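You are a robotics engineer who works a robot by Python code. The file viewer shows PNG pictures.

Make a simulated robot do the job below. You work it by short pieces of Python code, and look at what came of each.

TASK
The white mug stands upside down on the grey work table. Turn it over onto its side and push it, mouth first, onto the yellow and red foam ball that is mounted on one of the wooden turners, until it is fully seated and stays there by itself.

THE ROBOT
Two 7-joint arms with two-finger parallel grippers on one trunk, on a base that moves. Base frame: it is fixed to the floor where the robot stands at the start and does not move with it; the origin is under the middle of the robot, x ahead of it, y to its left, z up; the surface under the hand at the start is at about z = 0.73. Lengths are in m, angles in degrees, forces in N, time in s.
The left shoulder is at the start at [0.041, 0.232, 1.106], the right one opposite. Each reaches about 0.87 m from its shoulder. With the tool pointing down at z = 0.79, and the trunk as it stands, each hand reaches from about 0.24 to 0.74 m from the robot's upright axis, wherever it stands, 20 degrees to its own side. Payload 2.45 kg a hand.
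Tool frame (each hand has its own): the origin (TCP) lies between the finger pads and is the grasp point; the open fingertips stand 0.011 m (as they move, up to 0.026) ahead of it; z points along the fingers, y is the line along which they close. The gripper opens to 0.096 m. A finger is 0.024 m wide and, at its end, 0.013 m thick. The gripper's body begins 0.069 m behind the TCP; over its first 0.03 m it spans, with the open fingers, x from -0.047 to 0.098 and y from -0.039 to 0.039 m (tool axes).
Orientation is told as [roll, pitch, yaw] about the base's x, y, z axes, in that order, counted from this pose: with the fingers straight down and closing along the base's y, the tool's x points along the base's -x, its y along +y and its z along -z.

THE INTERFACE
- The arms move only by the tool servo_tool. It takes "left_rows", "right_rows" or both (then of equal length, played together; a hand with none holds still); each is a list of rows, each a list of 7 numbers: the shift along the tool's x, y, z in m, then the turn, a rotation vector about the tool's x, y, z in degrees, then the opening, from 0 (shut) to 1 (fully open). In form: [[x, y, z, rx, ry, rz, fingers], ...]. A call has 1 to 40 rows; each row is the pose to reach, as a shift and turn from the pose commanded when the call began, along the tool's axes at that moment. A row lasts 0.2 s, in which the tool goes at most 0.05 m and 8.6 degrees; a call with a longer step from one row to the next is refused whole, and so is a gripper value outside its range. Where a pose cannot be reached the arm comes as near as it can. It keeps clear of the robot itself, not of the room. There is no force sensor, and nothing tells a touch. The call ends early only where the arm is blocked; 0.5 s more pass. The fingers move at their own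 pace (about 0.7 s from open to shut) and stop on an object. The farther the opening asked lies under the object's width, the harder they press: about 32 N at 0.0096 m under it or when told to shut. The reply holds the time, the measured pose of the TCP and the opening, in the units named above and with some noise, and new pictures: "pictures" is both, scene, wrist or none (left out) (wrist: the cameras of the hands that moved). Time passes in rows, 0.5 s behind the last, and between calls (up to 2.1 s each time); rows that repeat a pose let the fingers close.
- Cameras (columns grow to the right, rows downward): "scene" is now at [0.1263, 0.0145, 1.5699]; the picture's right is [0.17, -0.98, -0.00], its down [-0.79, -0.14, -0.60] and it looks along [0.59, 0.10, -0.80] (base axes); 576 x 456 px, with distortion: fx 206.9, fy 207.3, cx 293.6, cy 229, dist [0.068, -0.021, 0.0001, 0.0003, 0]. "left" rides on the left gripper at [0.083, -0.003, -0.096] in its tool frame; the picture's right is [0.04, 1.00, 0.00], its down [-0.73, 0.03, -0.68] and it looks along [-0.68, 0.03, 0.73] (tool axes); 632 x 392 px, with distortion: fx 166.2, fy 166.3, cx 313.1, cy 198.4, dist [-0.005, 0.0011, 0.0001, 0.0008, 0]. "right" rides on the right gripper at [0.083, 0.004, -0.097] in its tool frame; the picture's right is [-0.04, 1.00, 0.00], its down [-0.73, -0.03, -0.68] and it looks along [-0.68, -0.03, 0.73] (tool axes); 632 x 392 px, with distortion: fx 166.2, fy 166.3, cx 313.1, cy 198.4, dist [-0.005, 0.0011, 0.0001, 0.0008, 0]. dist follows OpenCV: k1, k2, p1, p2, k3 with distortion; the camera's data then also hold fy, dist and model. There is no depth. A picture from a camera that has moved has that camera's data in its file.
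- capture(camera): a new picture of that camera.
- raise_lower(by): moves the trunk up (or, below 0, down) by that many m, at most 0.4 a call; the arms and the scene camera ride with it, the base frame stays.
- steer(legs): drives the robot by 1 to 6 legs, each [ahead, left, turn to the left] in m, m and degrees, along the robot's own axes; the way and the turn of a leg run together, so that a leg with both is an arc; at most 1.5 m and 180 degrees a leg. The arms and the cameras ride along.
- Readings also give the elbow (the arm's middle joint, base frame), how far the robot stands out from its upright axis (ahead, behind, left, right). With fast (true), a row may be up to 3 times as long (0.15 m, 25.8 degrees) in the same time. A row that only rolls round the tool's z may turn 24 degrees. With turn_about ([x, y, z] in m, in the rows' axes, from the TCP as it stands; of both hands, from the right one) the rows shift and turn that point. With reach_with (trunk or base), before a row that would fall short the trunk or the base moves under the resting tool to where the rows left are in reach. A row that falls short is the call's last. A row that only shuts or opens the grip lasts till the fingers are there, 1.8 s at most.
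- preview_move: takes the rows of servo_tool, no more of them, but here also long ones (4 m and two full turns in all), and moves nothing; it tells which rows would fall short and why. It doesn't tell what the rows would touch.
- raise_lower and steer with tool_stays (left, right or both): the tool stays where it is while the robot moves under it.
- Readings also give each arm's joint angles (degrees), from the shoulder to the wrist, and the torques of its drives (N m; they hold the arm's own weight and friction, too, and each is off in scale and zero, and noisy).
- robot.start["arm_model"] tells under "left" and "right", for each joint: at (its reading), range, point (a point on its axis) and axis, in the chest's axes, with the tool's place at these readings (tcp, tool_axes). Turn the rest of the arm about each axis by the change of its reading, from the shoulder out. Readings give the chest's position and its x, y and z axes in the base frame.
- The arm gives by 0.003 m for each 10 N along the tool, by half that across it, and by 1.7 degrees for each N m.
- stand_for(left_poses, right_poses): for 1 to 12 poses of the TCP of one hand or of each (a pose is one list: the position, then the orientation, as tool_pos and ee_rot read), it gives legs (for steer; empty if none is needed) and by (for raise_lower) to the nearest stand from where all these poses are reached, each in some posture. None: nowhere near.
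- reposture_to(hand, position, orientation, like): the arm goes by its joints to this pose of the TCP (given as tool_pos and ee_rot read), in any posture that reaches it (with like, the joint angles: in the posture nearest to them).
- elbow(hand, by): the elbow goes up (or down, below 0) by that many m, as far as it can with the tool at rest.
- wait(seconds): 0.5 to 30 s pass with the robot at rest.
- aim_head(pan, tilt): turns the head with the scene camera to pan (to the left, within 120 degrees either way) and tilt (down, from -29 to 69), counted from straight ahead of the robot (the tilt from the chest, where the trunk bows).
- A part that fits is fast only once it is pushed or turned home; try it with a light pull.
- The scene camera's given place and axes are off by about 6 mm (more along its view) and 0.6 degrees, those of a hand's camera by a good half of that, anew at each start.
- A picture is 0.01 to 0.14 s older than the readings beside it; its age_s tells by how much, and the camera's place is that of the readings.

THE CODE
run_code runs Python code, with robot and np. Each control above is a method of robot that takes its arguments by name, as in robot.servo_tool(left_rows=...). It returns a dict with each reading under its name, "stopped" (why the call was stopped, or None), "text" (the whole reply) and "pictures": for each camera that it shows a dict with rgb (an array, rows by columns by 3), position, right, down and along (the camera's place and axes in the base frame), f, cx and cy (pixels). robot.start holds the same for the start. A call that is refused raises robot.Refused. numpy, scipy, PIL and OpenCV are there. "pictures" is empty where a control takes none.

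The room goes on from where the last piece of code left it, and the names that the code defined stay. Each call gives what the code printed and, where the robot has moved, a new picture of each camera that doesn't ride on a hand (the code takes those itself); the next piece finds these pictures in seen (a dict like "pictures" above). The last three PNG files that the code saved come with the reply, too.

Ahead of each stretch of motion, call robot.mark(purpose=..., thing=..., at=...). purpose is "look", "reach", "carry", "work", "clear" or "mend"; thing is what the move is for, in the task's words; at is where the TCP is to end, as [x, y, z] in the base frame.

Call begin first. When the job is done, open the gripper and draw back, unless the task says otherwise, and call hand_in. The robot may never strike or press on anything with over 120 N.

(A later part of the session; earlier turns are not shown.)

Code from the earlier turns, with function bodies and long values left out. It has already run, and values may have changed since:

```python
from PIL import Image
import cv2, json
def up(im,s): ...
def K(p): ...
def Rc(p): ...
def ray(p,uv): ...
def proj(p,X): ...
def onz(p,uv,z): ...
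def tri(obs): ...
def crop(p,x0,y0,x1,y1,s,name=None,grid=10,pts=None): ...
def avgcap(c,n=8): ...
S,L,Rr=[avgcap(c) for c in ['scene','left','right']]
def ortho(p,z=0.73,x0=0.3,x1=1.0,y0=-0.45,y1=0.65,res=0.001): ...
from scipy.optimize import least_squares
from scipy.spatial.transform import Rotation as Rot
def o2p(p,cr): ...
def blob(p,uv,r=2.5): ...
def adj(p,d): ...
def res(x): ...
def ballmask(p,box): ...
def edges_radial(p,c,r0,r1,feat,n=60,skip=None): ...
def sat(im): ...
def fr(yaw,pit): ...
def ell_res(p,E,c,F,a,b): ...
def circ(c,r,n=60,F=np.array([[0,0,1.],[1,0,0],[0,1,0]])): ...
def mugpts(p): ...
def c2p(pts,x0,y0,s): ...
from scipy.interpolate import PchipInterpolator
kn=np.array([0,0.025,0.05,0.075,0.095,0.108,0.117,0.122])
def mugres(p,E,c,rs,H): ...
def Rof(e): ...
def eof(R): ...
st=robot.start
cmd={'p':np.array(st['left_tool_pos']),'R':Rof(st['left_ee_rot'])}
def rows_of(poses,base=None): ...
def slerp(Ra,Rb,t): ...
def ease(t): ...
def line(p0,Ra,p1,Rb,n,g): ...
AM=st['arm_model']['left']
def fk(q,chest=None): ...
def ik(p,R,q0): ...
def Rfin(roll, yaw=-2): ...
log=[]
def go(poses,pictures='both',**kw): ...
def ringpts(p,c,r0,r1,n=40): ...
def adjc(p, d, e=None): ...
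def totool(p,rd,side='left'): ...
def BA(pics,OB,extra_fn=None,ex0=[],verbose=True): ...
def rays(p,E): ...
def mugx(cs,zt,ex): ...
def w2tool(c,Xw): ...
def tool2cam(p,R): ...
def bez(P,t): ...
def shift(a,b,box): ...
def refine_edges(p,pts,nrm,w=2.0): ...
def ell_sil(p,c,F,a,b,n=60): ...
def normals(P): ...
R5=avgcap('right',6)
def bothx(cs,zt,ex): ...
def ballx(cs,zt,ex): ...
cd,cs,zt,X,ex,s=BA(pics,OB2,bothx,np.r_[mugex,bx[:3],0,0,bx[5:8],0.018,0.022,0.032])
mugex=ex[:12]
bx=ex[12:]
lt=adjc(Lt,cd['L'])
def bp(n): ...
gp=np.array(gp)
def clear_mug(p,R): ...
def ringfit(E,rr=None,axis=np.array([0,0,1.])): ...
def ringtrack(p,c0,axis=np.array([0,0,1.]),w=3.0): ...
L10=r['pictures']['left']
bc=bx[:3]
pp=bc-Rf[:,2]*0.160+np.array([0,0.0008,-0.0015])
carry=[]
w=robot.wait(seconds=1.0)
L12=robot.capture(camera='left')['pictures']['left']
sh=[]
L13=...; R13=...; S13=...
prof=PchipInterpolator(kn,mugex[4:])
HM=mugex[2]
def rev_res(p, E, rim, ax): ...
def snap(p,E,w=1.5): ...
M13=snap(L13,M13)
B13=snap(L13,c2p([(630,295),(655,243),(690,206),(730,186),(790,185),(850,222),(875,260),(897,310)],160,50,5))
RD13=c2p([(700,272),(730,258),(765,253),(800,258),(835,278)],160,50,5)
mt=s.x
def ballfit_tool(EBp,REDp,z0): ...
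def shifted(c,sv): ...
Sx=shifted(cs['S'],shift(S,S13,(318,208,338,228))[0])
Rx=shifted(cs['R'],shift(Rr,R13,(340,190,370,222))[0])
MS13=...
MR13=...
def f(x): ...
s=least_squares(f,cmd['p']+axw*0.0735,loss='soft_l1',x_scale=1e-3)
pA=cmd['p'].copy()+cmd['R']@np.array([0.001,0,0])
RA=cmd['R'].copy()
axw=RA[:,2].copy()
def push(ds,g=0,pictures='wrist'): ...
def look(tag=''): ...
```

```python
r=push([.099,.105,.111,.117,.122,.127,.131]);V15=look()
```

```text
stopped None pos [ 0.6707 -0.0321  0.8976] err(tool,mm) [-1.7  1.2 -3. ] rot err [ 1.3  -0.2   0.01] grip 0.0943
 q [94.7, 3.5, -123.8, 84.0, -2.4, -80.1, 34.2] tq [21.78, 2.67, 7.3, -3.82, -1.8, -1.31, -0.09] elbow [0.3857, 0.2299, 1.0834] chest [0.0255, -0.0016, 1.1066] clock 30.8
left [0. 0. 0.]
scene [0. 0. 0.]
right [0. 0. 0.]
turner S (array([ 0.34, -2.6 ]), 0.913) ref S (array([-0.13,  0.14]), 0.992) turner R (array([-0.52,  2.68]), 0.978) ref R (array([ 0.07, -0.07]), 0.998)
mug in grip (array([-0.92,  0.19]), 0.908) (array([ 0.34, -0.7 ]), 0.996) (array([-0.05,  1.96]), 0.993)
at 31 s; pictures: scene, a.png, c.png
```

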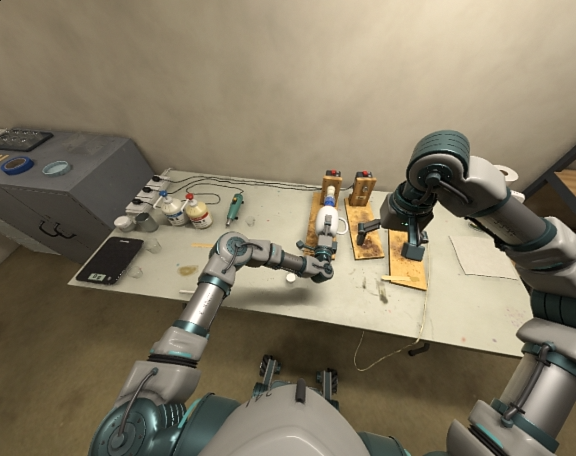

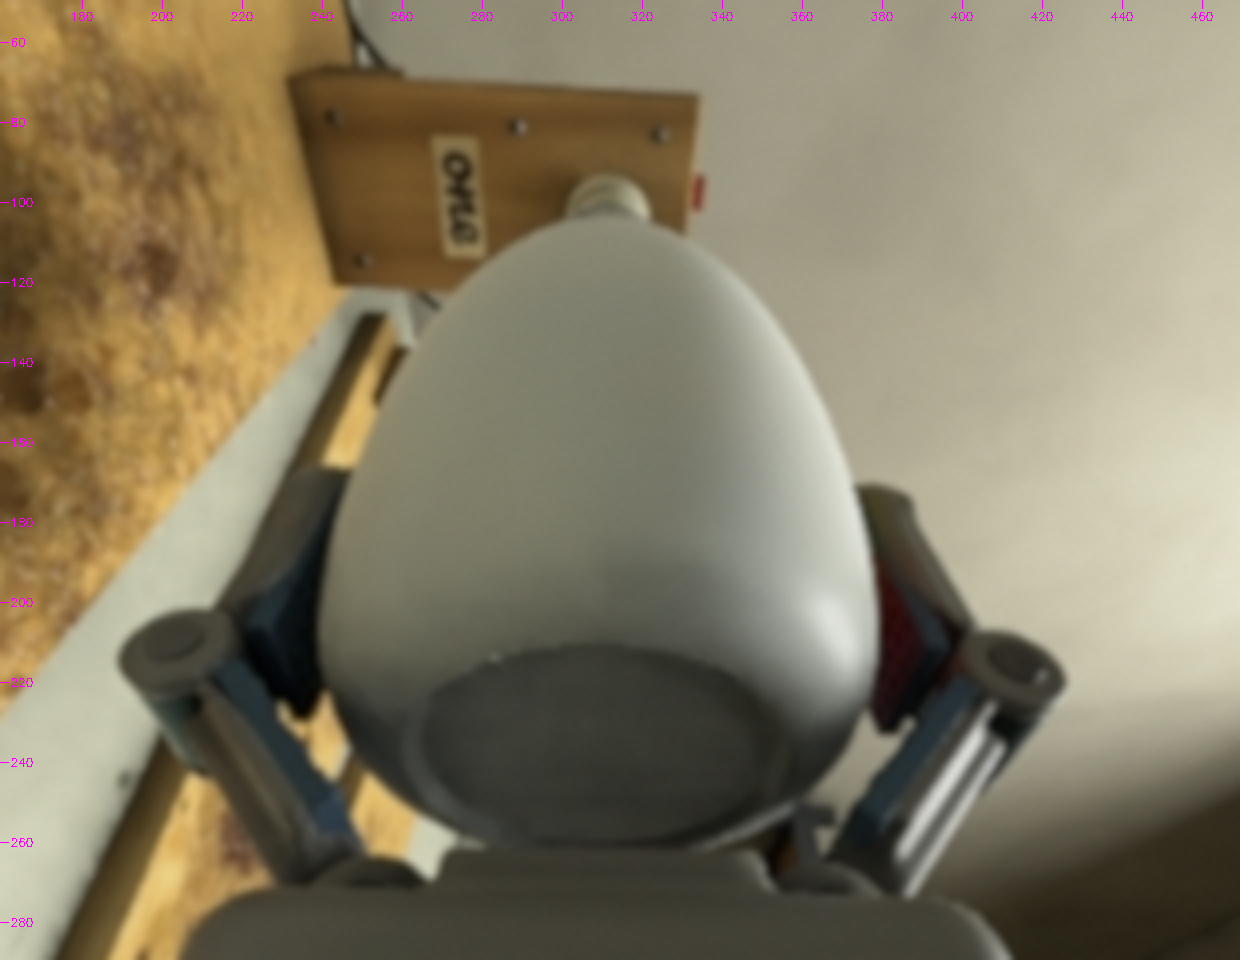

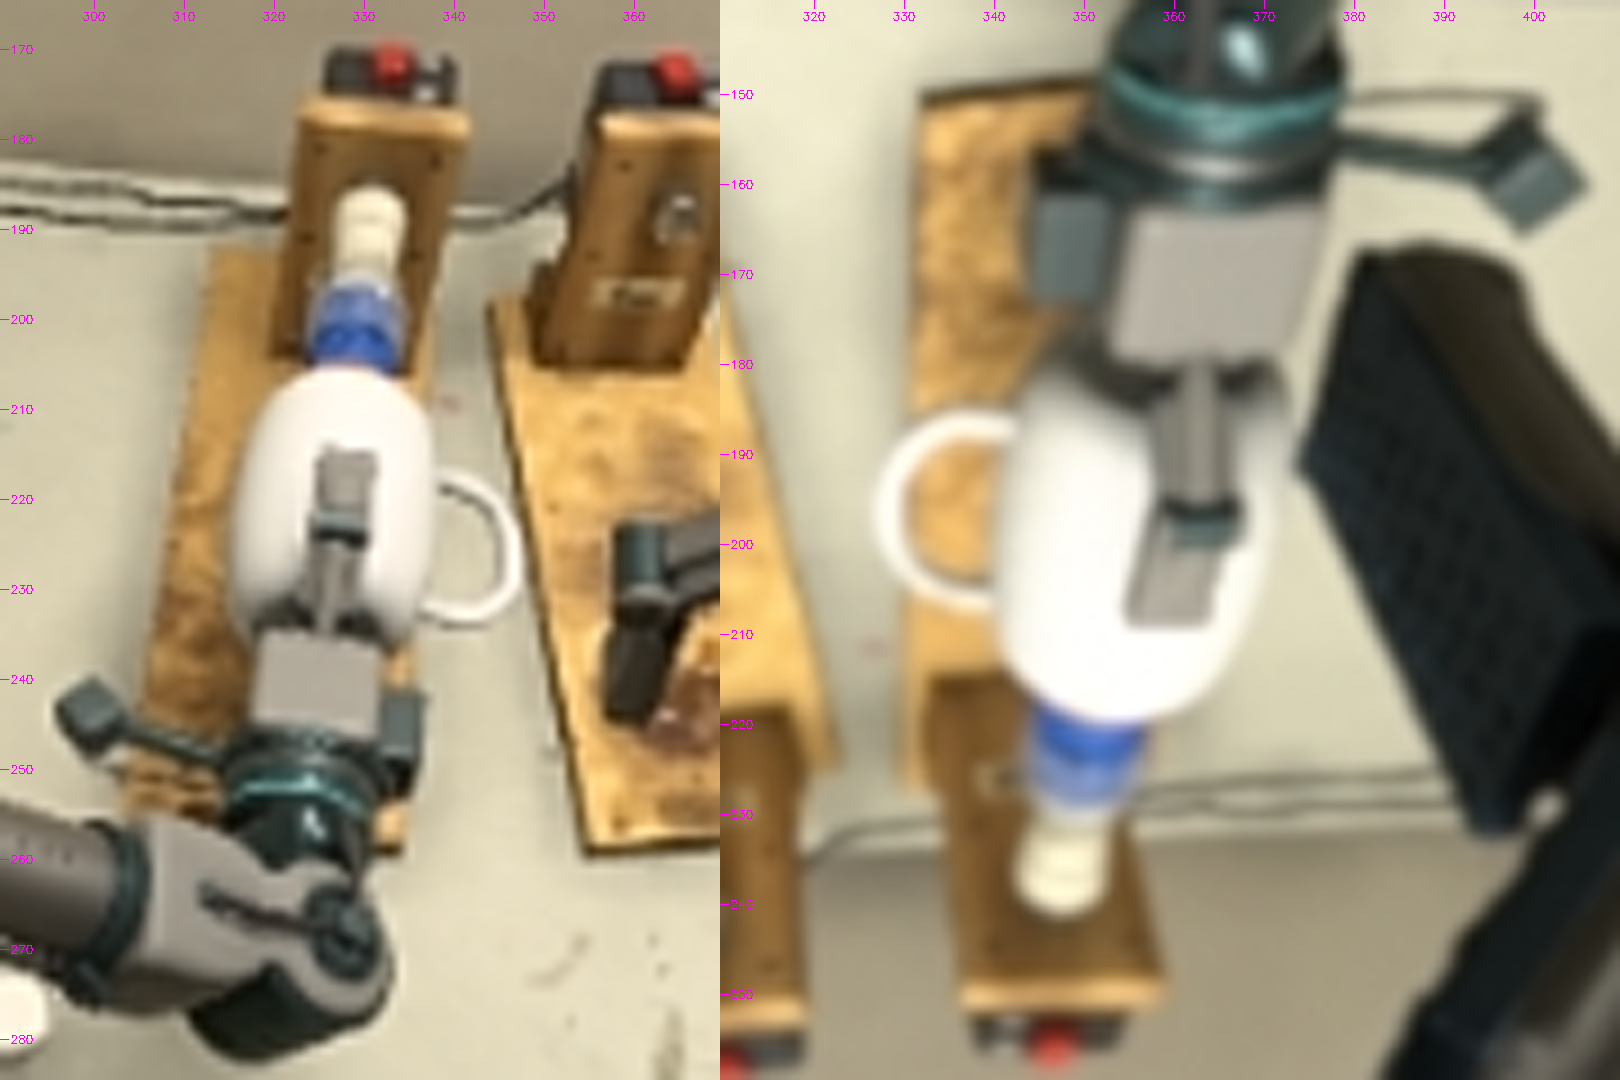

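```python
L15,S15,R15=V15
def dX(Pw,svS,svR):
    def f(d): return np.r_[proj(cs['S'],Pw+d)[0]-proj(cs['S'],Pw)[0]-svS,proj(cs['R'],Pw+d)[0]-proj(cs['R'],Pw)[0]-svR,d[2]/0.01]
    s=least_squares(f,np.zeros(3),x_scale=1e-3);return s.x.round(4),s.fun.round(2)
def shift2(a,b,box,init):
    x0,y0,x1,y1=box;A=a['rgb'].astype(np.float32).mean(2);B=b['rgb'].astype(np.float32).mean(2)
    w=np.array([[1,0,x0+init[0]],[0,1,y0+init[1]]],np.float32)
    cc,w=cv2.findTransformECC(A[y0:y1,x0:x1].copy(),B,w,cv2.MOTION_TRANSLATION,(3,100,1e-6),None,1);return (w[:,2]-[x0,y0])
def turner_shift(s_,r_,k=1):
    refS=shift2(S13,s_,(350,168,378,208),(0,0));refR=shift2(R13,r_,(295,222,322,260),(0,0))
    return dX(np.array([0.93,-0.036,0.925]),shift2(S13,s_,(320,169,344,184),(.3*k,-2.6*k))-refS,shift2(R13,r_,(334,242,362,257),(-.5*k,2.7*k))-refR)
print('post',turner_shift(S15,R15))
v=shift2(R13,R15,(327,206,340,228),(0,2.5));print(v,onz(cs['R'],np.array([333,214.])+v,0.75)-onz(cs['R'],(333,214),0.75))
print('front corner',onz(cs['R'],(332+0.3,150.7),0.749),X[31],shift2(R5,R15,(327,140,343,156),(0,5.5)))
# pipe sections along the axis
F=fr(*bx[3:5])
for n,uv in [('blue start',(329,206)),('blue dark end',(329.3,200.7)),('blue end',(329.5,196.3)),('white',(330,193.5)),('white end',(331,185.3))]:
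    o,d=ray(Sx,uv);t=(0.897+0.02-o[2])/d[2];print(n,(o+d*t).round(3))
AMR=st['arm_model']['right']
def fkR(q,chest):
    T=np.eye(4);pts=[]
    for i in range(7):
        a=np.array(AMR['axis'][i]);a/=np.linalg.norm(a);p=np.array(AMR['point'][i]);R=Rot.from_rotvec(a*np.radians(q[i]-AMR['at'][i])).as_matrix()
        pts.append(T[:3,:3]@p+T[:3,3]);M=np.eye(4);M[:3,:3]=R;M[:3,3]=p-R@p;T=T@M
    C=np.array(chest['chest axes']).T;c=np.array(chest['chest position'])
    return C@(T[:3,:3]@AMR['tcp']+T[:3,3])+c,C@T[:3,:3]@np.array(AMR['tool_axes']).T,np.array([C@p+c for p in pts])
rd=log[-1];print(fkR(rd['right_joint angles'],rd)[0],rd['right_tool_pos'],rd['right_ee_rot'])
def ikR(p,R,q0):
    lo,hi=np.array(AMR['range']).T
    def f(q):
        a,b,_=fkR(q,rd);return np.r_[(a-p)*1000,Rot.from_matrix(b.T@R).as_rotvec()*300,(q-q0)*0.02]
    s=least_squares(f,np.clip(q0,lo+.01,hi-.01),bounds=(lo,hi));return s.x,np.linalg.norm(s.fun[:6])
def Rhold(beta,phi,flip):
    b,f_=np.radians([beta,phi]);z=np.array([np.sin(b),np.cos(b)*np.sin(f_),-np.cos(b)*np.cos(f_)]);y=np.array([0,np.cos(f_),np.sin(f_)])*(-1 if flip else 1)
    return np.array([np.cross(y,z),y,z]).T
for xx in (0.82,0.85):
  for beta in (15,30,45):
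    for phi in (0,30,60,90):
        p=np.array([xx,-0.035,0.896]);R=Rhold(beta,phi,True);w=p-R[:,2]*0.207
        print(xx,beta,phi,'wrist dist',np.linalg.norm(w-fkR(rd['right_joint angles'],rd)[2][1]).round(3))
P_=np.array(AMR['point']);print(np.linalg.norm(P_[3]-P_[1]),np.linalg.norm(P_[5]-P_[3]))
```

```text
post (array([ 0.0186, -0.0008,  0.0007]), array([-0.1 ,  0.01, -0.08,  0.01,  0.07]))
[-0.24725342  2.71730042] [ 0.01926263 -0.00045434  0.        ]
front corner [ 0.61254117 -0.08904589  0.749     ] [ 0.59635441 -0.08957876  0.74926611] [-0.34802246  5.55363464]
blue start [ 0.766 -0.035  0.917]
blue dark end [ 0.798 -0.034  0.917]
blue end [ 0.826 -0.033  0.917]
white [ 0.844 -0.034  0.917]
white end [ 0.9   -0.035  0.917]
[ 0.42189449 -0.14904544  1.1762141 ] [0.4292, -0.1478, 1.1728] [0.0, 0.1, 0.0]
0.82 15 0 wrist dist 0.753
0.82 15 30 wrist dist 0.734
0.82 15 60 wrist dist 0.735
0.82 15 90 wrist dist 0.756
0.82 30 0 wrist dist 0.706
0.82 30 30 wrist dist 0.687
0.82 30 60 wrist dist 0.688
0.82 30 90 wrist dist 0.708
0.82 45 0 wrist dist 0.667
0.82 45 30 wrist dist 0.651
0.82 45 60 wrist dist 0.652
0.82 45 90 wrist dist 0.669
0.85 15 0 wrist dist 0.782
0.85 15 30 wrist dist 0.763
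0.85 15 60 wrist dist 0.764
0.85 15 90 wrist dist 0.784
0.85 30 0 wrist dist 0.734
0.85 30 30 wrist dist 0.717
0.85 30 60 wrist dist 0.718
0.85 30 90 wrist dist 0.737
0.85 45 0 wrist dist 0.696
0.85 45 30 wrist dist 0.68
0.85 45 60 wrist dist 0.681
0.85 45 90 wrist dist 0.698
0.34455075097872007 0.3182429417913303
at 31 s; pictures: none, as the robot has not moved
```

```python
pH=np.array([0.858,-0.0355,0.8955]);RH=Rhold(20,25,True)
def pose(p,R): return [float(v) for v in np.r_[p,eof(R)]]
print(robot.stand_for(left_poses=[pose(cmd['p'],RA),pose(cmd['p']+axw*.045,RA)],right_poses=[pose(pH,RH),pose(pH-RH[:,2]*.08,RH),pose(pH-[.02,0,0],RH)]))
def moved(rd,dx,dy,dth):
    Rz=Rot.from_euler('z',dth,degrees=True).as_matrix();return {'chest position':Rz@rd['chest position']+[dx,dy,0],'chest axes':(Rz@np.array(rd['chest axes']).T).T}
def ikG(fkf,AMx,ch,p,R,q0):
    lo,hi=np.array(AMx['range']).T
    def f(q):
        a,b,_=fkf(q,ch);return np.r_[(a-p)*1000,Rot.from_matrix(b.T@R).as_rotvec()*300,(q-q0)*0.02]
    s=least_squares(f,np.clip(q0,lo+.01,hi-.01),bounds=(lo,hi));return s.x,np.linalg.norm(s.fun[:6])
for dx,dy,dth in [(.14,0,0),(.15,0,0),(.10,0,12)]:
    ch=moved(rd,dx,dy,dth)
    q,e=ikG(fk,AM,ch,cmd['p'],RA,np.array(rd['left_joint angles']));print((dx,dy,dth),'left',q.round(0),round(e,1))
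    Rz=Rot.from_euler('z',dth,degrees=True).as_matrix();pr=Rz@rd['right_tool_pos']+[dx,dy,0];Rr0=Rz@Rof(rd['right_ee_rot'])
    for sgn in (1,-1):
        q=np.array(rd['right_joint angles']);RHn=RH@Rot.from_euler('z',180,degrees=True).as_matrix()
        for t in np.linspace(0,1,13)[1:]:
            R=slerp(Rr0,RHn,t)@Rot.from_euler('z',sgn*180*t,degrees=True).as_matrix();p=bez([pr,pH-RH[:,2]*.15,pH],t);q,e=ikG(fkR,AMR,ch,p,R,q)
        print('  right',sgn,q.round(0),round(e,1),fkR(q,ch)[2][3].round(2))
```

```text
{'stopped': None, 'text': 'legs: [[0.225, 0.075, 0.0]]\nby: 0.0', 'legs': [[0.225, 0.075, 0.0]], 'by': 0.0, 'pictures': {}}
(0.14, 0, 0) left [  94.    4. -125.  108.   -4. -105.   34.] 0.0
  right 1 [ 91.  14. -87.  52. -88.  58.  41.] 0.0 [ 0.52 -0.29  1.08]
  right -1 [ 116.    5. -147.   63. -164.  -23. -172.] 142.3 [ 0.51 -0.25  1.2 ]
(0.15, 0, 0) left [  93.    4. -125.  109.   -5. -107.   34.] 0.0
  right 1 [ 91.  16. -87.  57. -90.  58.  44.] 0.0 [ 0.53 -0.3   1.08]
  right -1 [ 117.    5. -147.   67. -164.  -20. -172.] 141.1 [ 0.52 -0.25  1.21]
(0.1, 0, 12) left [  93.   -7. -123.   92.   -5.  -89.   33.] 0.0
  right 1 [ 90.  29. -85.  57. -89.  58.  42.] 0.0 [ 0.52 -0.3   1.08]
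  right -1 [  90.    8. -147.    2. -164.  -67. -172.] 150.4 [ 0.53 -0.18  1.05]
at 31 s; pictures: scene
```

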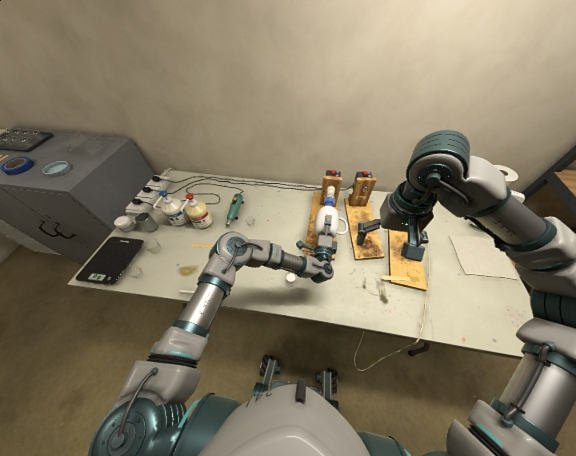

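```python
cmdR={'p':np.array(rd['right_tool_pos']),'R':Rof(rd['right_ee_rot'])}
def rpath(pr,Rr0,pEnd,N=26,g0=1,g1=0.7):
    RHn=RH@Rot.from_euler('z',180,degrees=True).as_matrix();out=[]
    for t in np.arange(1,N+1)/N:
        u=0.8*t+0.2*(3*t*t-2*t**3)
        out.append((bez([pr,pEnd-RH[:,2]*.11+[-.02,-.03,0],pEnd],ease(t)),slerp(Rr0,RHn,u)@Rot.from_euler('z',180*u,degrees=True).as_matrix(),g1))
    return out
for dx in (.12,.14,.16):
    pth=rpath(cmdR['p'],cmdR['R'],pH-[dx,0,0]+[0,0,0.0])
    print(dx,robot.preview_move(right_rows=[[float(v) for v in x] for x in rows_of(pth,cmdR)])['text'])
    print('  left',robot.preview_move(left_rows=[[0,0,-dx,0,0,0,0]])['text'])
```

```text
0.12 right hand would fall short: row 26 (row 26: the arm is stretched; short by 0.006 m and 318.0 degrees; another posture of the arm reaches the last pose; with reach_with the robot looks for a place from which the rows are in reach)
  left every row is in reach
0.14 right hand would fall short: row 26 (row 26: the arm is stretched; short by 0.006 m and 295.0 degrees; another posture of the arm reaches the last pose; with reach_with the robot looks for a place from which the rows are in reach)
  left every row is in reach
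0.16 right hand would fall short: row 26 (row 26: the arm is stretched; short by 0.006 m and 271.0 degrees; another posture of the arm reaches the last pose; with reach_with the robot looks for a place from which the rows are in reach)
  left every row is in reach
at 31 s; pictures: scene
```

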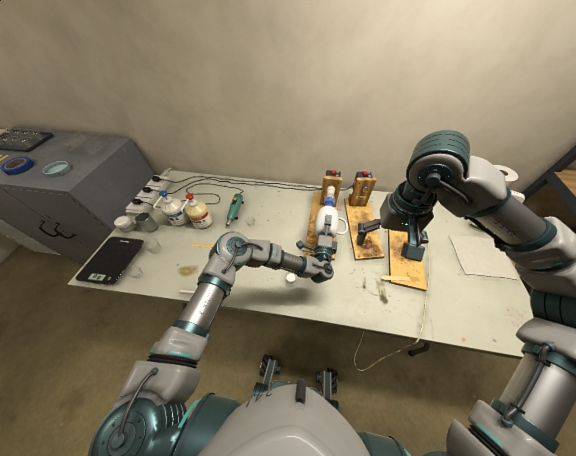

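```python
def rows_u(poses,base):
    rows=rows_of(poses,base);prev=np.zeros(3)
    for r_ in rows:
        v=np.array(r_[3:6]);n=np.linalg.norm(v)
        if n>90:
            alt=v*(n-360)/n
            if np.linalg.norm(alt-prev)<np.linalg.norm(v-prev): v=alt
        r_[3:6]=list(v);prev=v
    return [[float(v) for v in x] for x in rows]
for dx in (.12,.14):
    pth=rpath(cmdR['p'],cmdR['R'],pH-[dx,0,0]);rw=rows_u(pth,cmdR)
    print(dx,robot.preview_move(right_rows=rw)['text'],np.round(rw[-2:],2))
```

```text
0.12 every row is in reach [[-3.1000e-01  1.1000e-01  2.7000e-01 -3.1300e+01  3.5400e+01  1.7230e+02
   7.0000e-01]
 [-3.1000e-01  1.1000e-01  2.8000e-01 -3.1420e+01  3.9310e+01  1.7728e+02
   7.0000e-01]]
0.14 every row is in reach [[-2.9000e-01  1.1000e-01  2.7000e-01 -3.1300e+01  3.5400e+01  1.7230e+02
   7.0000e-01]
 [-2.9000e-01  1.1000e-01  2.8000e-01 -3.1420e+01  3.9310e+01  1.7728e+02
   7.0000e-01]]
at 31 s; pictures: scene
```

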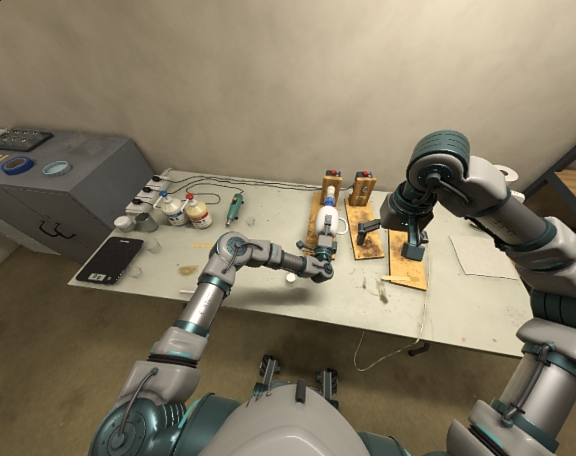

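```python
robot.mark(purpose='reach',thing='wooden turner (its pipe, to steady it)',at=[float(v) for v in pH])
r=robot.steer(legs=[[0.13,0,0]],tool_stays='left');rd16=r;print(r['text'])
L16=avgcap('left',3);R16=avgcap('right',3);S16=avgcap('scene',3)
print(L15['position'],L16['position'],L15['along'],L16['along'])
for n,b in [('post',(232,64,336,98)),('board',(170,90,225,150)),('grip',(258,205,362,258))]: print(n,shift(L15,L16,b))
Image.fromarray(crop(L16,160,50,470,290,4,grid=20)).save('a.png');Image.fromarray(up(R16['rgb'],2)).save('b.png')
```

```text
clock: 33.9
left_tool_pos: [0.6702, -0.0319, 0.8975]
left_ee_rot: [88.5, 0.0, -90.8]
left_grip_width: 0.0943
left_joint angles: [94.6, 4.3, -124.5, 108.2, -3.0, -103.8, 33.7]
left_joint torques: [17.37, 2.62, 6.25, -1.96, -1.48, -1.24, -0.03]
left_elbow: [0.5131, 0.2356, 1.0795]
right_tool_pos: [0.5576, -0.1475, 1.1725]
right_ee_rot: [0.0, 0.2, 0.1]
right_grip_width: 0.0957
right_joint angles: [119.8, 34.8, -73.7, 98.0, -64.0, 115.4, -107.9]
right_joint torques: [14.92, -1.13, 4.01, -3.06, 0.06, 0.22, -0.08]
right_elbow: [0.4407, -0.4017, 1.2347]
trunk travel left (down, up): [-0.274, 0.293]
robot x, y, heading: [0.1313, 0.0002, -0.2]
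stands out: [0.555, 0.307, 0.305, 0.481]
chest position: [0.1556, -0.0022, 1.1059]
chest axes: [[0.9945, 0.0018, -0.105], [-0.0016, 1.0, 0.0018], [0.105, -0.0016, 0.9945]]
head pan, tilt: [10.0, 53.0]
left [0. 0. 0.]
right [5.55111512e-17 0.00000000e+00 0.00000000e+00]
scene [0.00000000e+00 1.73472348e-18 2.22044605e-16]
[0.5754 0.0535 0.8981] [0.5756 0.0529 0.8962] [ 0.7228 -0.691   0.0077] [ 0.7256 -0.6881  0.0086]
post (array([-0.08,  0.63]), 0.997)
board (array([0.04, 0.46]), 0.999)
grip (array([ 0.11, -0.46]), 0.989)
at 34 s; pictures: scene, a.png, b.png
```

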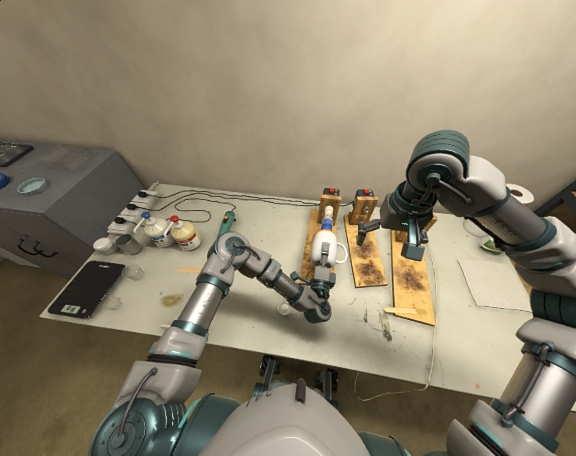

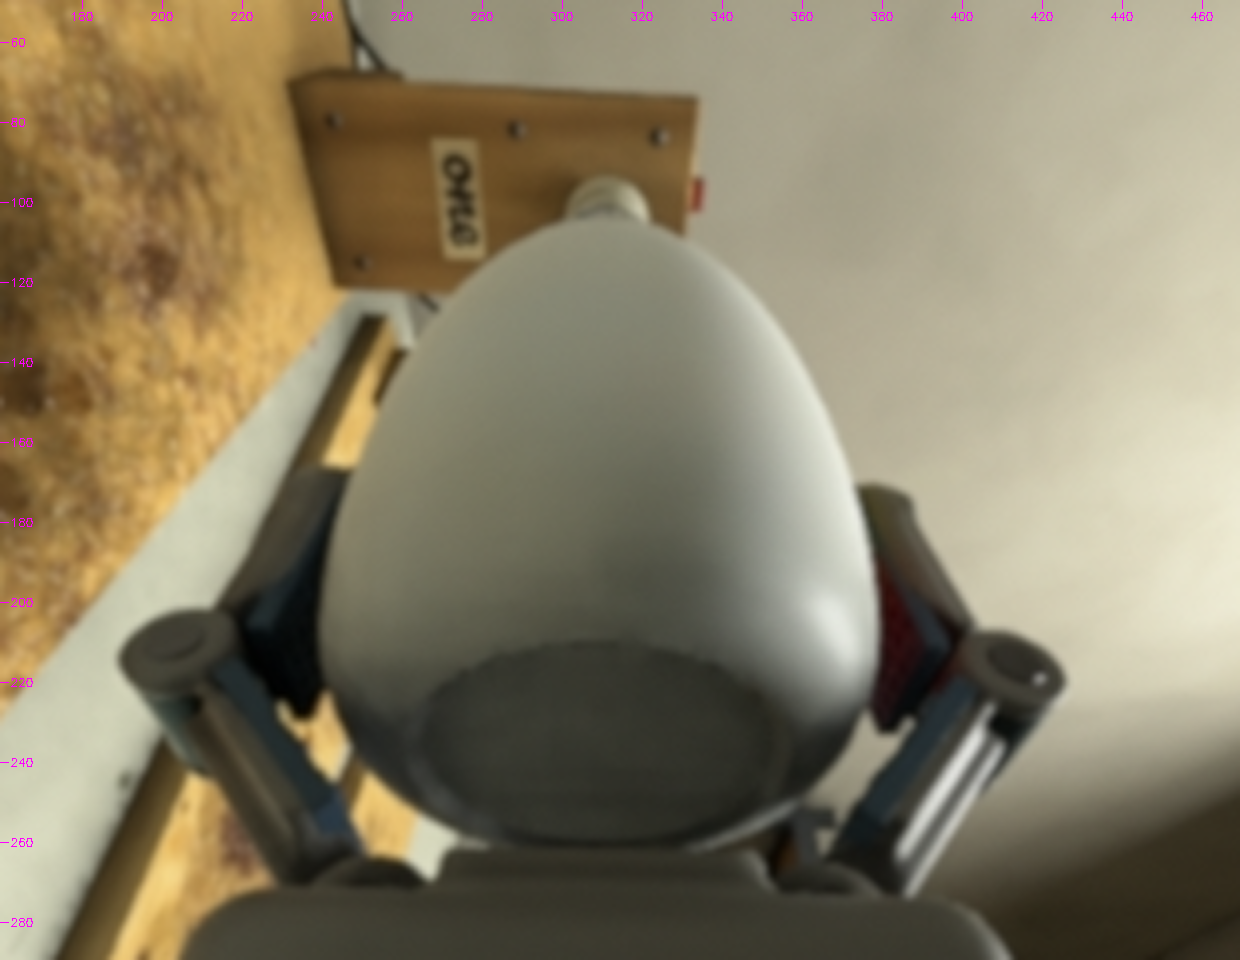

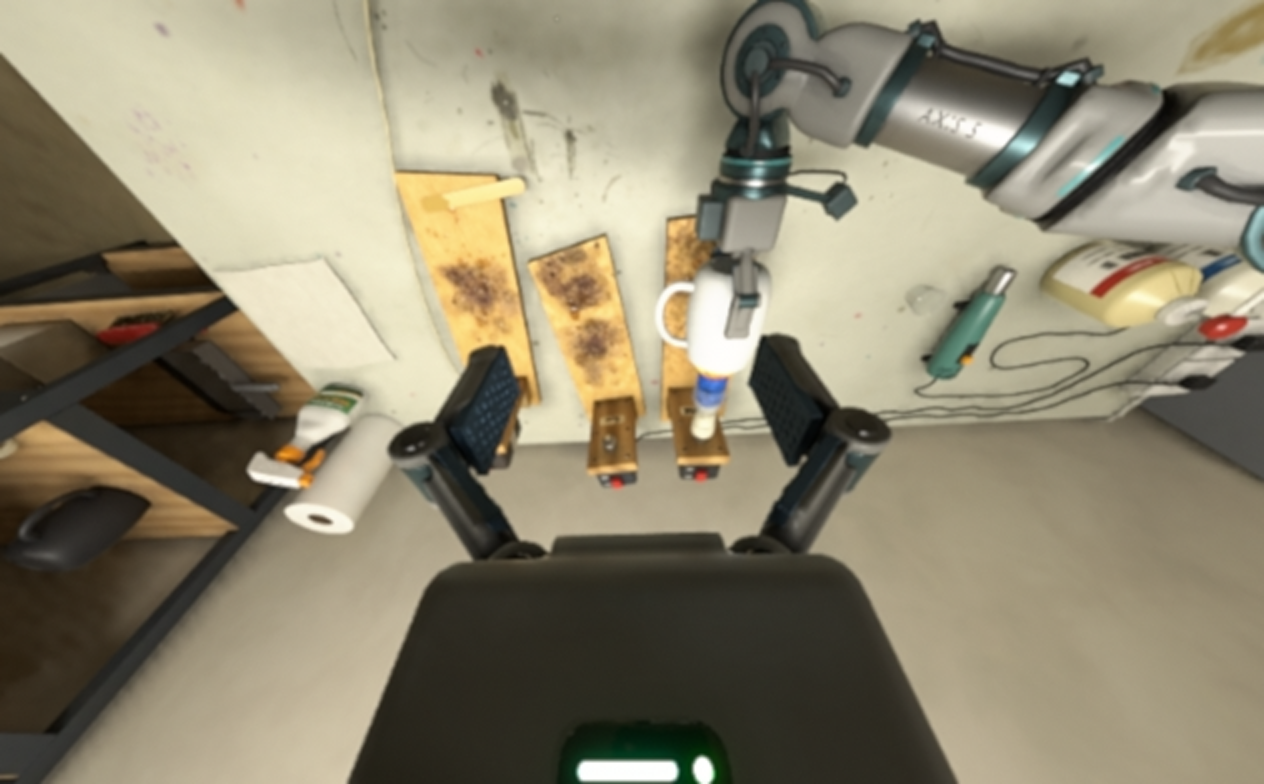

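```python
Rc16=adjc(R16,cd['R']);Sc16=adjc(S16,cd['S'])
def ax_pts(c): return proj(c,[bx[:3]+np.array([.019,-.0005,0])+fr(*bx[3:5])[0]*t for t in np.arange(0.06,.21,.01)])
Image.fromarray(np.hstack([crop(S16,305,180,355,270,10,pts=[((255,0,255),ax_pts(Sc16)),((0,255,0),proj(Sc16,pH))]),crop(R16,325,160,385,250,10,pts=[((255,0,255),ax_pts(Rc16)),((0,255,0),proj(Rc16,pH))])])).save('a.png')
cmdR={'p':np.array(rd16['right_tool_pos']),'R':Rof(rd16['right_ee_rot'])}
def goR(poses,pictures='wrist'):
    r=robot.servo_tool(right_rows=rows_u(poses,cmdR),pictures=pictures)
    cmdR['p'],cmdR['R']=poses[-1][0].copy(),poses[-1][1].copy();rep(r);log.append(r);return r
def rep(r):
    for h,c in (('left',cmd),('right',cmdR)):
        p=np.array(r[h+'_tool_pos']);R=Rof(r[h+'_ee_rot'])
        print(h,'pos',p,'err(base,mm)',((p-c['p'])*1000).round(1),'rot err(base)',np.degrees(Rot.from_matrix(R@c['R'].T).as_rotvec()).round(2),'grip',r[h+'_grip_width'],'\n   q',r[h+'_joint angles'],'tq',r[h+'_joint torques'])
    print('stopped',r['stopped'],'chest',r['chest position'],'clock',r['clock'])
pPre=pH-RH[:,2]*0.055
pth=rpath(cmdR['p'],cmdR['R'],pPre,N=25,g1=0.75);rw=np.array(rows_u(pth,cmdR))
print(max(np.degrees(Rot.from_matrix(a[1].T@b[1]).magnitude()) for a,b in zip(pth,pth[1:])),np.linalg.norm(np.diff(rw[:,3:6],axis=0),axis=1).max())
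print([ (p+gp@R.T)[:,2].min().round(3) for p,R,g in pth])
print(robot.preview_move(right_rows=rw.tolist())['text'])
```

```text
8.232355325172072 8.252306059687063
[np.float64(1.145), np.float64(1.137), np.float64(1.128), np.float64(1.117), np.float64(1.106), np.float64(1.094), np.float64(1.082), np.float64(1.069), np.float64(1.057), np.float64(1.044), np.float64(1.032), np.float64(1.02), np.float64(1.01), np.float64(0.999), np.float64(0.99), np.float64(0.982), np.float64(0.975), np.float64(0.963), np.float64(0.951), np.float64(0.939), np.float64(0.929), np.float64(0.919), np.float64(0.91), np.float64(0.902), np.float64(0.896)]
every row is in reach
at 34 s; pictures: scene, a.png
```

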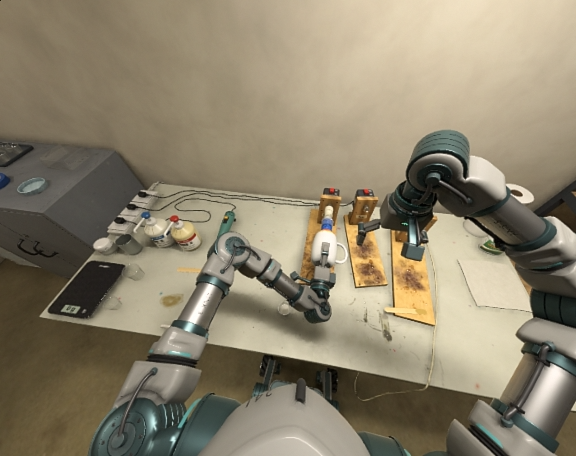

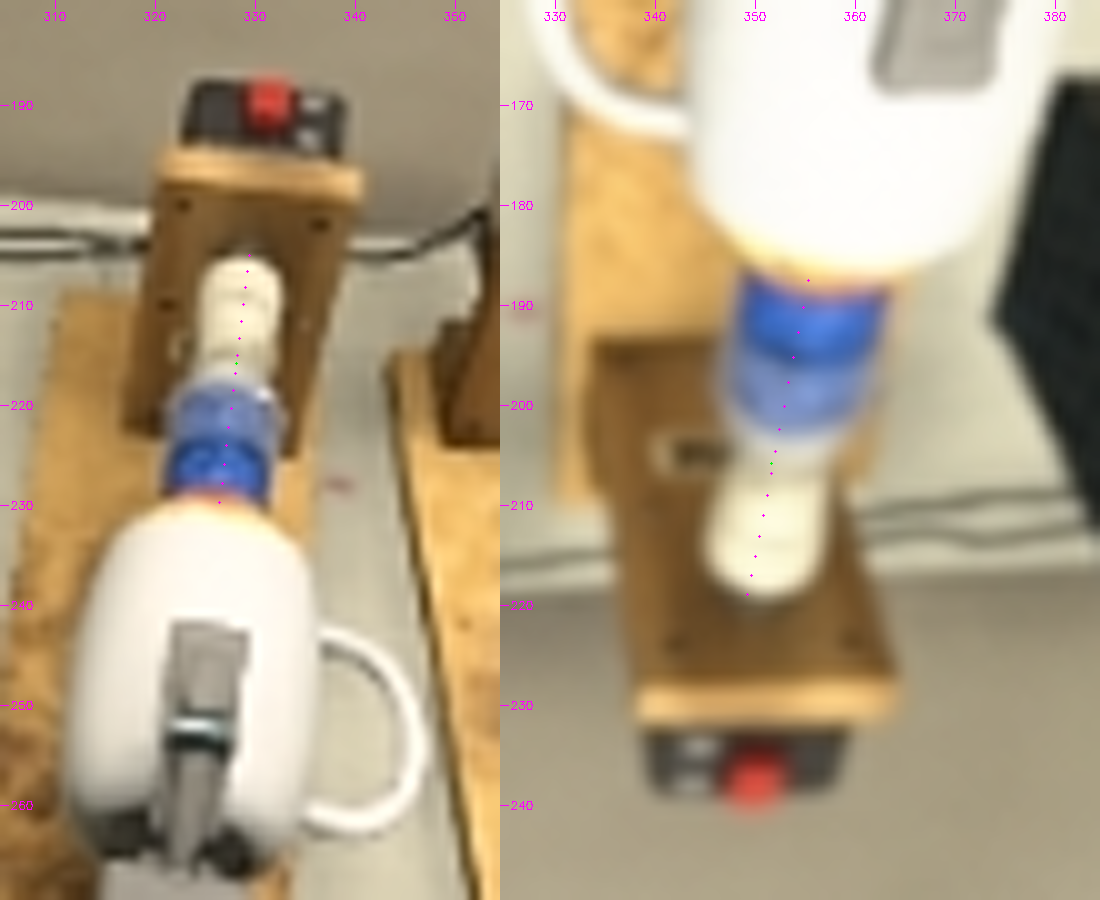

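```python
pH=pH+[0,0.002,0];pPre=pH-RH[:,2]*0.055
pth=rpath(cmdR['p'],cmdR['R'],pPre,N=25,g1=0.75)
def boxd(Q,lo,hi): return np.linalg.norm(np.maximum(np.maximum(np.array(lo)-Q,Q-np.array(hi)),0),axis=1).min()
obst={'mug':([.62,-.125,.85],[.75,.02,.946]),'lhand':([.42,-.08,.82],[.69,.07,.975]),'post':([.92,-.085,.73],[1.03,.01,.945]),'post2':([.93,-.23,.73],[1.04,-.12,.94])}
for n,(lo,hi) in obst.items(): print(n,min(boxd(p+gp@R.T,lo,hi) for p,R,g in pth).round(3),'at hold',boxd(pH+gp@RH.T,lo,hi).round(3))
assert min(boxd(p+gp@R.T,lo,hi) for p,R,g in pth for lo,hi in obst.values())>0.02
r=goR(pth);rd17=r;R17=avgcap('right',3);L17=avgcap('left',3)
Image.fromarray(crop(R17,160,30,470,290,4,grid=20)).save('a.png');Image.fromarray(crop(L17,200,40,470,200,4,grid=20)).save('b.png')
```

```text
mug 0.023 at hold 0.03
lhand 0.031 at hold 0.086
post 0.061 at hold 0.035
post2 0.065 at hold 0.03
left pos [ 0.6706 -0.0319  0.8983] err(base,mm) [-3.1 -1.5  1.9] rot err(base) [ 0.12  1.3  -0.1 ] grip 0.0943 
   q [94.8, 4.3, -124.3, 108.4, -2.6, -103.8, 33.5] tq [16.26, 1.02, 6.26, -0.3, -1.12, -0.77, -0.05]
right pos [ 0.8407 -0.0564  0.9417] err(base,mm) [ 1.5 -1.1 -0.6] rot err(base) [0.11 0.04 0.08] grip 0.0719 
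   q [103.2, 19.3, -101.6, 60.4, -73.6, 54.2, 42.3] tq [21.41, 0.83, 4.67, -1.72, 0.18, -0.43, -0.13]
stopped None chest [0.1554, -0.0008, 1.1054] clock 39.3
right [0. 0. 0.]
left [0.00000000e+00 0.00000000e+00 1.11022302e-16]
at 39 s; pictures: scene, a.png, b.png
```

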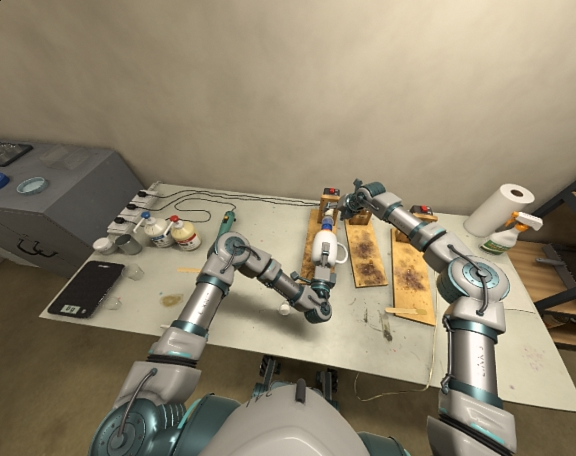

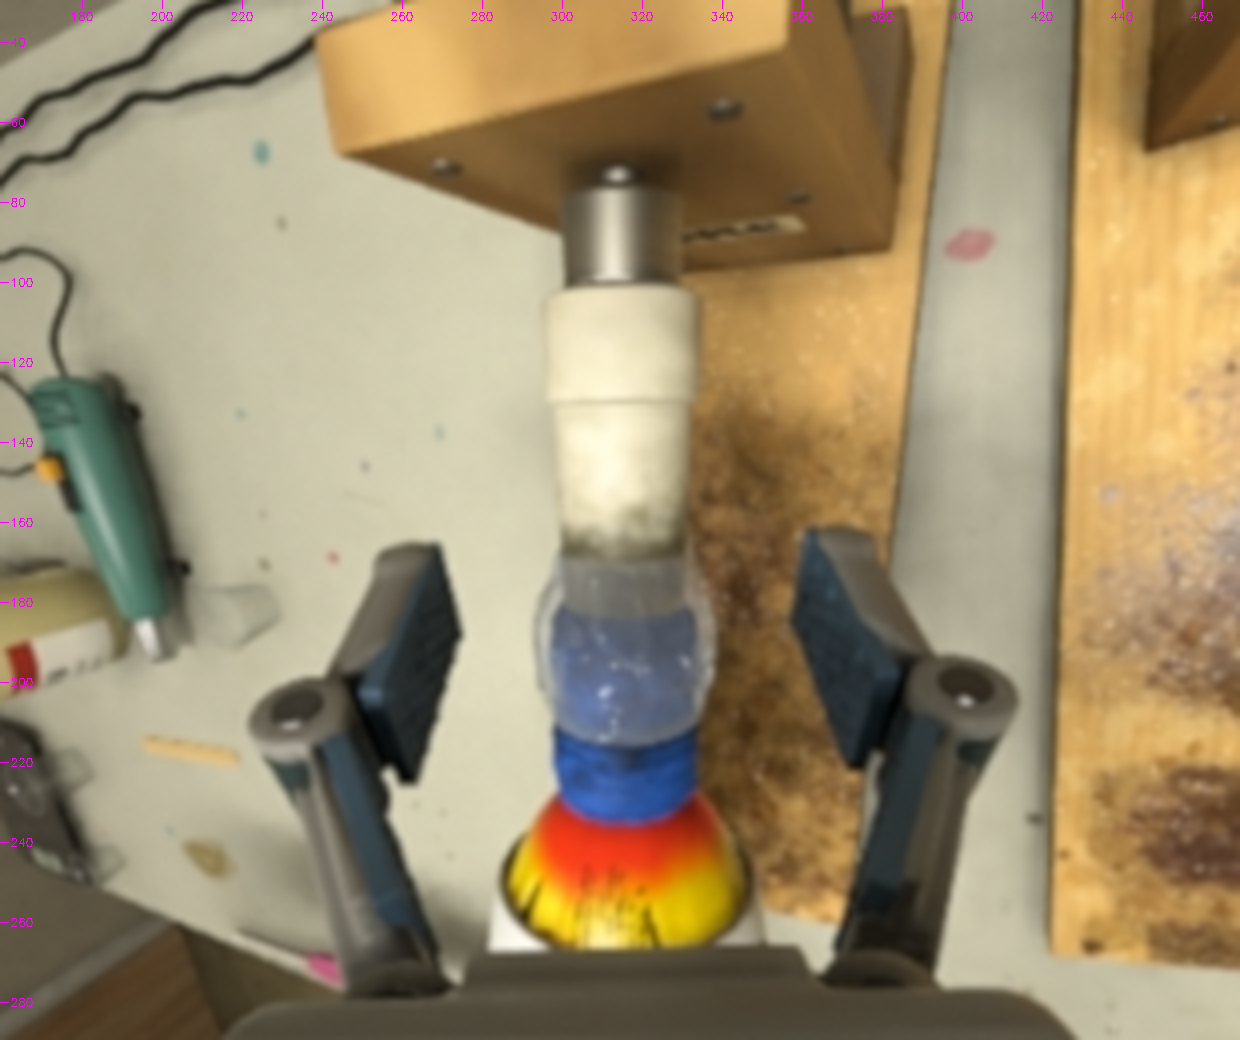

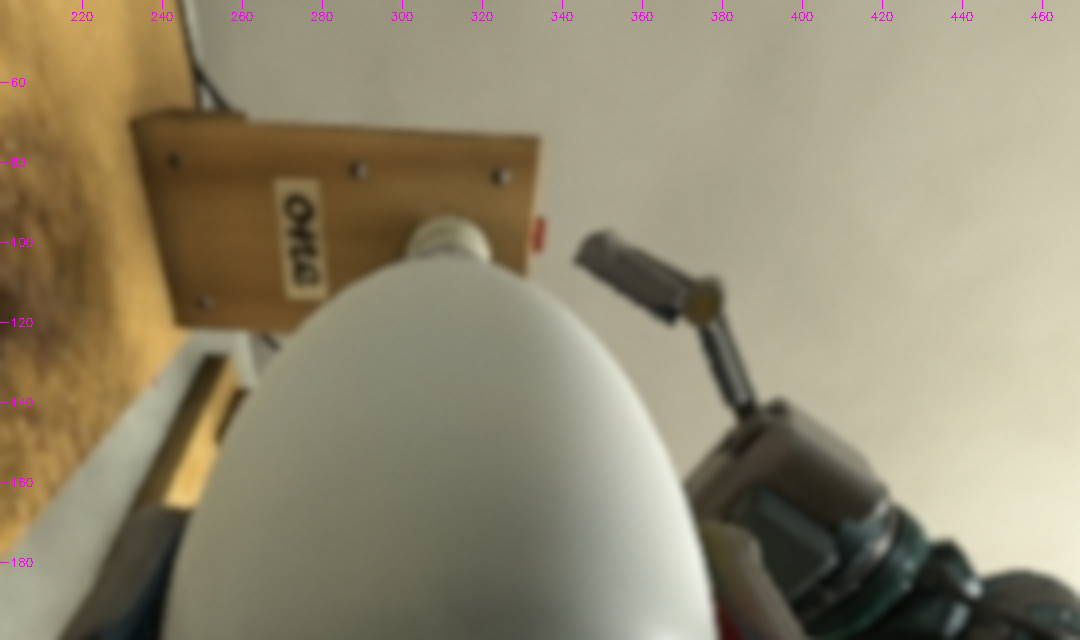

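```python
Rc17=adjc(R17,cd['R']);Fb=fr(*bx[3:5]);bc2=bx[:3]+np.array([.019,0.0,0])
def on_cyl(c,uv,r_,c0=bc2):
    o,d=ray(c,uv);o2=Fb@(o-c0);d2=Fb@d;A=d2[1:]@d2[1:];B=o2[1:]@d2[1:];C=o2[1:]@o2[1:]-r_**2;t=(-B-np.sqrt(max(B*B-A*C,0)))/A;return o+d*t
for n,uv,r_ in [('collar start',(315,101),.0177),('collar end',(315,129.5),.0177),('film start',(315.5,169),.017),('blue start',(315.5,183),.021),('film end',(315.5,215),.022),('ball',(316,235.5),.021)]:
    print(n,on_cyl(Rc17,uv,r_).round(4))
for n,a,b in [('white',(298.5,140),(332,140)),('white2',(299.5,160),(331,160)),('film',(293,188),(338.5,188)),('blue',(298,222),(333.5,222))]:
    out=[]
    for uv in (a,b):
        o,d=ray(Rc17,uv);m=np.cross(d,Fb[0]);m/=np.linalg.norm(m);out.append(round(m@(o-bc2),4))
    print(n,out)
# the fingers' middle against the pipe's middle, in the right tool's axes
Rt=totool(Rc17,rd17,'right')
print(Rt['position'])
for uv,yy in [((361,162),.036),((269.5,166),-.036),((357,186),.036),((275,188),-.036)]:
    o,d=ray(Rt,uv);print((o+d*(yy-o[1])/d[1]).round(4))
o,d=ray(Rt,(315.3,150));print('pipe mid',o+d*(0.055-o[2])/d[2])
crop(R17,270,200,365,275,10,'a.png',pts=[((0,255,255),ell_sil(Rc17,bc2,Fb,*bx[5:7])),((255,0,255),proj(Rc17,circ(np.array([0.7457,-0.0329,0.897]),0.039,60,Fb)))]);
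```

```text
collar start [ 0.9041 -0.0441  0.9119]
collar end [ 0.8831 -0.0435  0.9122]
film start [ 0.8493 -0.0425  0.9119]
blue start [ 0.8371 -0.0438  0.9157]
film end [ 0.8038 -0.0432  0.917 ]
ball [ 0.7784 -0.0425  0.9163]
white [np.float64(-0.0153), np.float64(0.0168)]
white2 [np.float64(-0.0154), np.float64(0.0162)]
film [np.float64(-0.0238), np.float64(0.0247)]
blue [np.float64(-0.0209), np.float64(0.0206)]
[ 0.08159632  0.00071527 -0.09742477]
[0.0124 0.036  0.0173]
[ 0.0127 -0.036   0.0162]
[-0.0111  0.036   0.0167]
[-0.0095 -0.036   0.016 ]
pipe mid [0.00520746 0.00048928 0.055     ]
at 39 s; pictures: a.png
```

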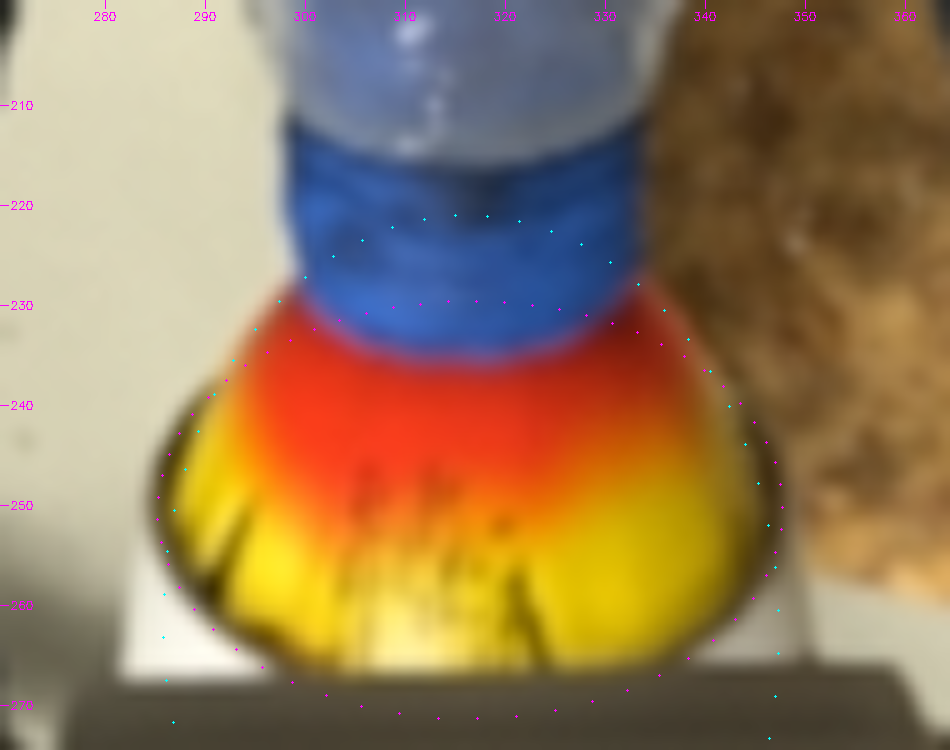

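```python
pH2=np.array([0.8635,pH[1],pH[2]])+RH[:,1]*0.0004;p_=cmdR['p'].copy();RHc=cmdR['R'].copy()
robot.mark(purpose='reach',thing='wooden turner (its pipe, to steady it)',at=[float(v) for v in pH2])
r=goR([(p_+(pH2-p_)*f,RHc,0.75) for f in (.2,.5,.8,1)]+[(pH2,RHc,0)]*2);rd18=r
R18=avgcap('right',3);L18=avgcap('left',3);S18=avgcap('scene',3)
print('turner',shift(S16,S18,(318,186,341,204)),'ref',shift(S16,S18,(215,205,245,230)))
Image.fromarray(crop(R18,160,30,470,290,4,grid=20)).save('a.png');Image.fromarray(crop(L18,200,40,470,200,4,grid=20)).save('b.png')
Image.fromarray(crop(S18,290,170,390,290,8)).save('c.png')
```

```text
left pos [ 0.6707 -0.0319  0.8982] err(base,mm) [-3.  -1.5  1.8] rot err(base) [ 0.02  1.3  -0.1 ] grip 0.0943 
   q [94.9, 4.3, -124.2, 108.5, -2.7, -103.9, 33.5] tq [16.2, 1.45, 6.11, -0.33, -0.84, -0.57, -0.11]
right pos [ 0.8652 -0.0327  0.8937] err(base,mm) [ 1.7  1.2 -1.6] rot err(base) [-0.06  0.17 -0.28] grip 0.0349 
   q [97.4, 11.7, -100.7, 47.5, -72.9, 52.7, 36.5] tq [23.19, -0.97, 4.8, -0.65, 0.57, -0.45, -0.48]
stopped None chest [0.1571, -0.0009, 1.1041] clock 42.0
right [0.00000000e+00 0.00000000e+00 1.11022302e-16]
left [0. 0. 0.]
scene [0.00000000e+00 0.00000000e+00 2.22044605e-16]
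turner (array([ 0.1 , -0.11]), 0.939) ref (array([-0.04, -0.12]), 0.996)
at 42 s; pictures: scene, a.png, b.png, c.png
```

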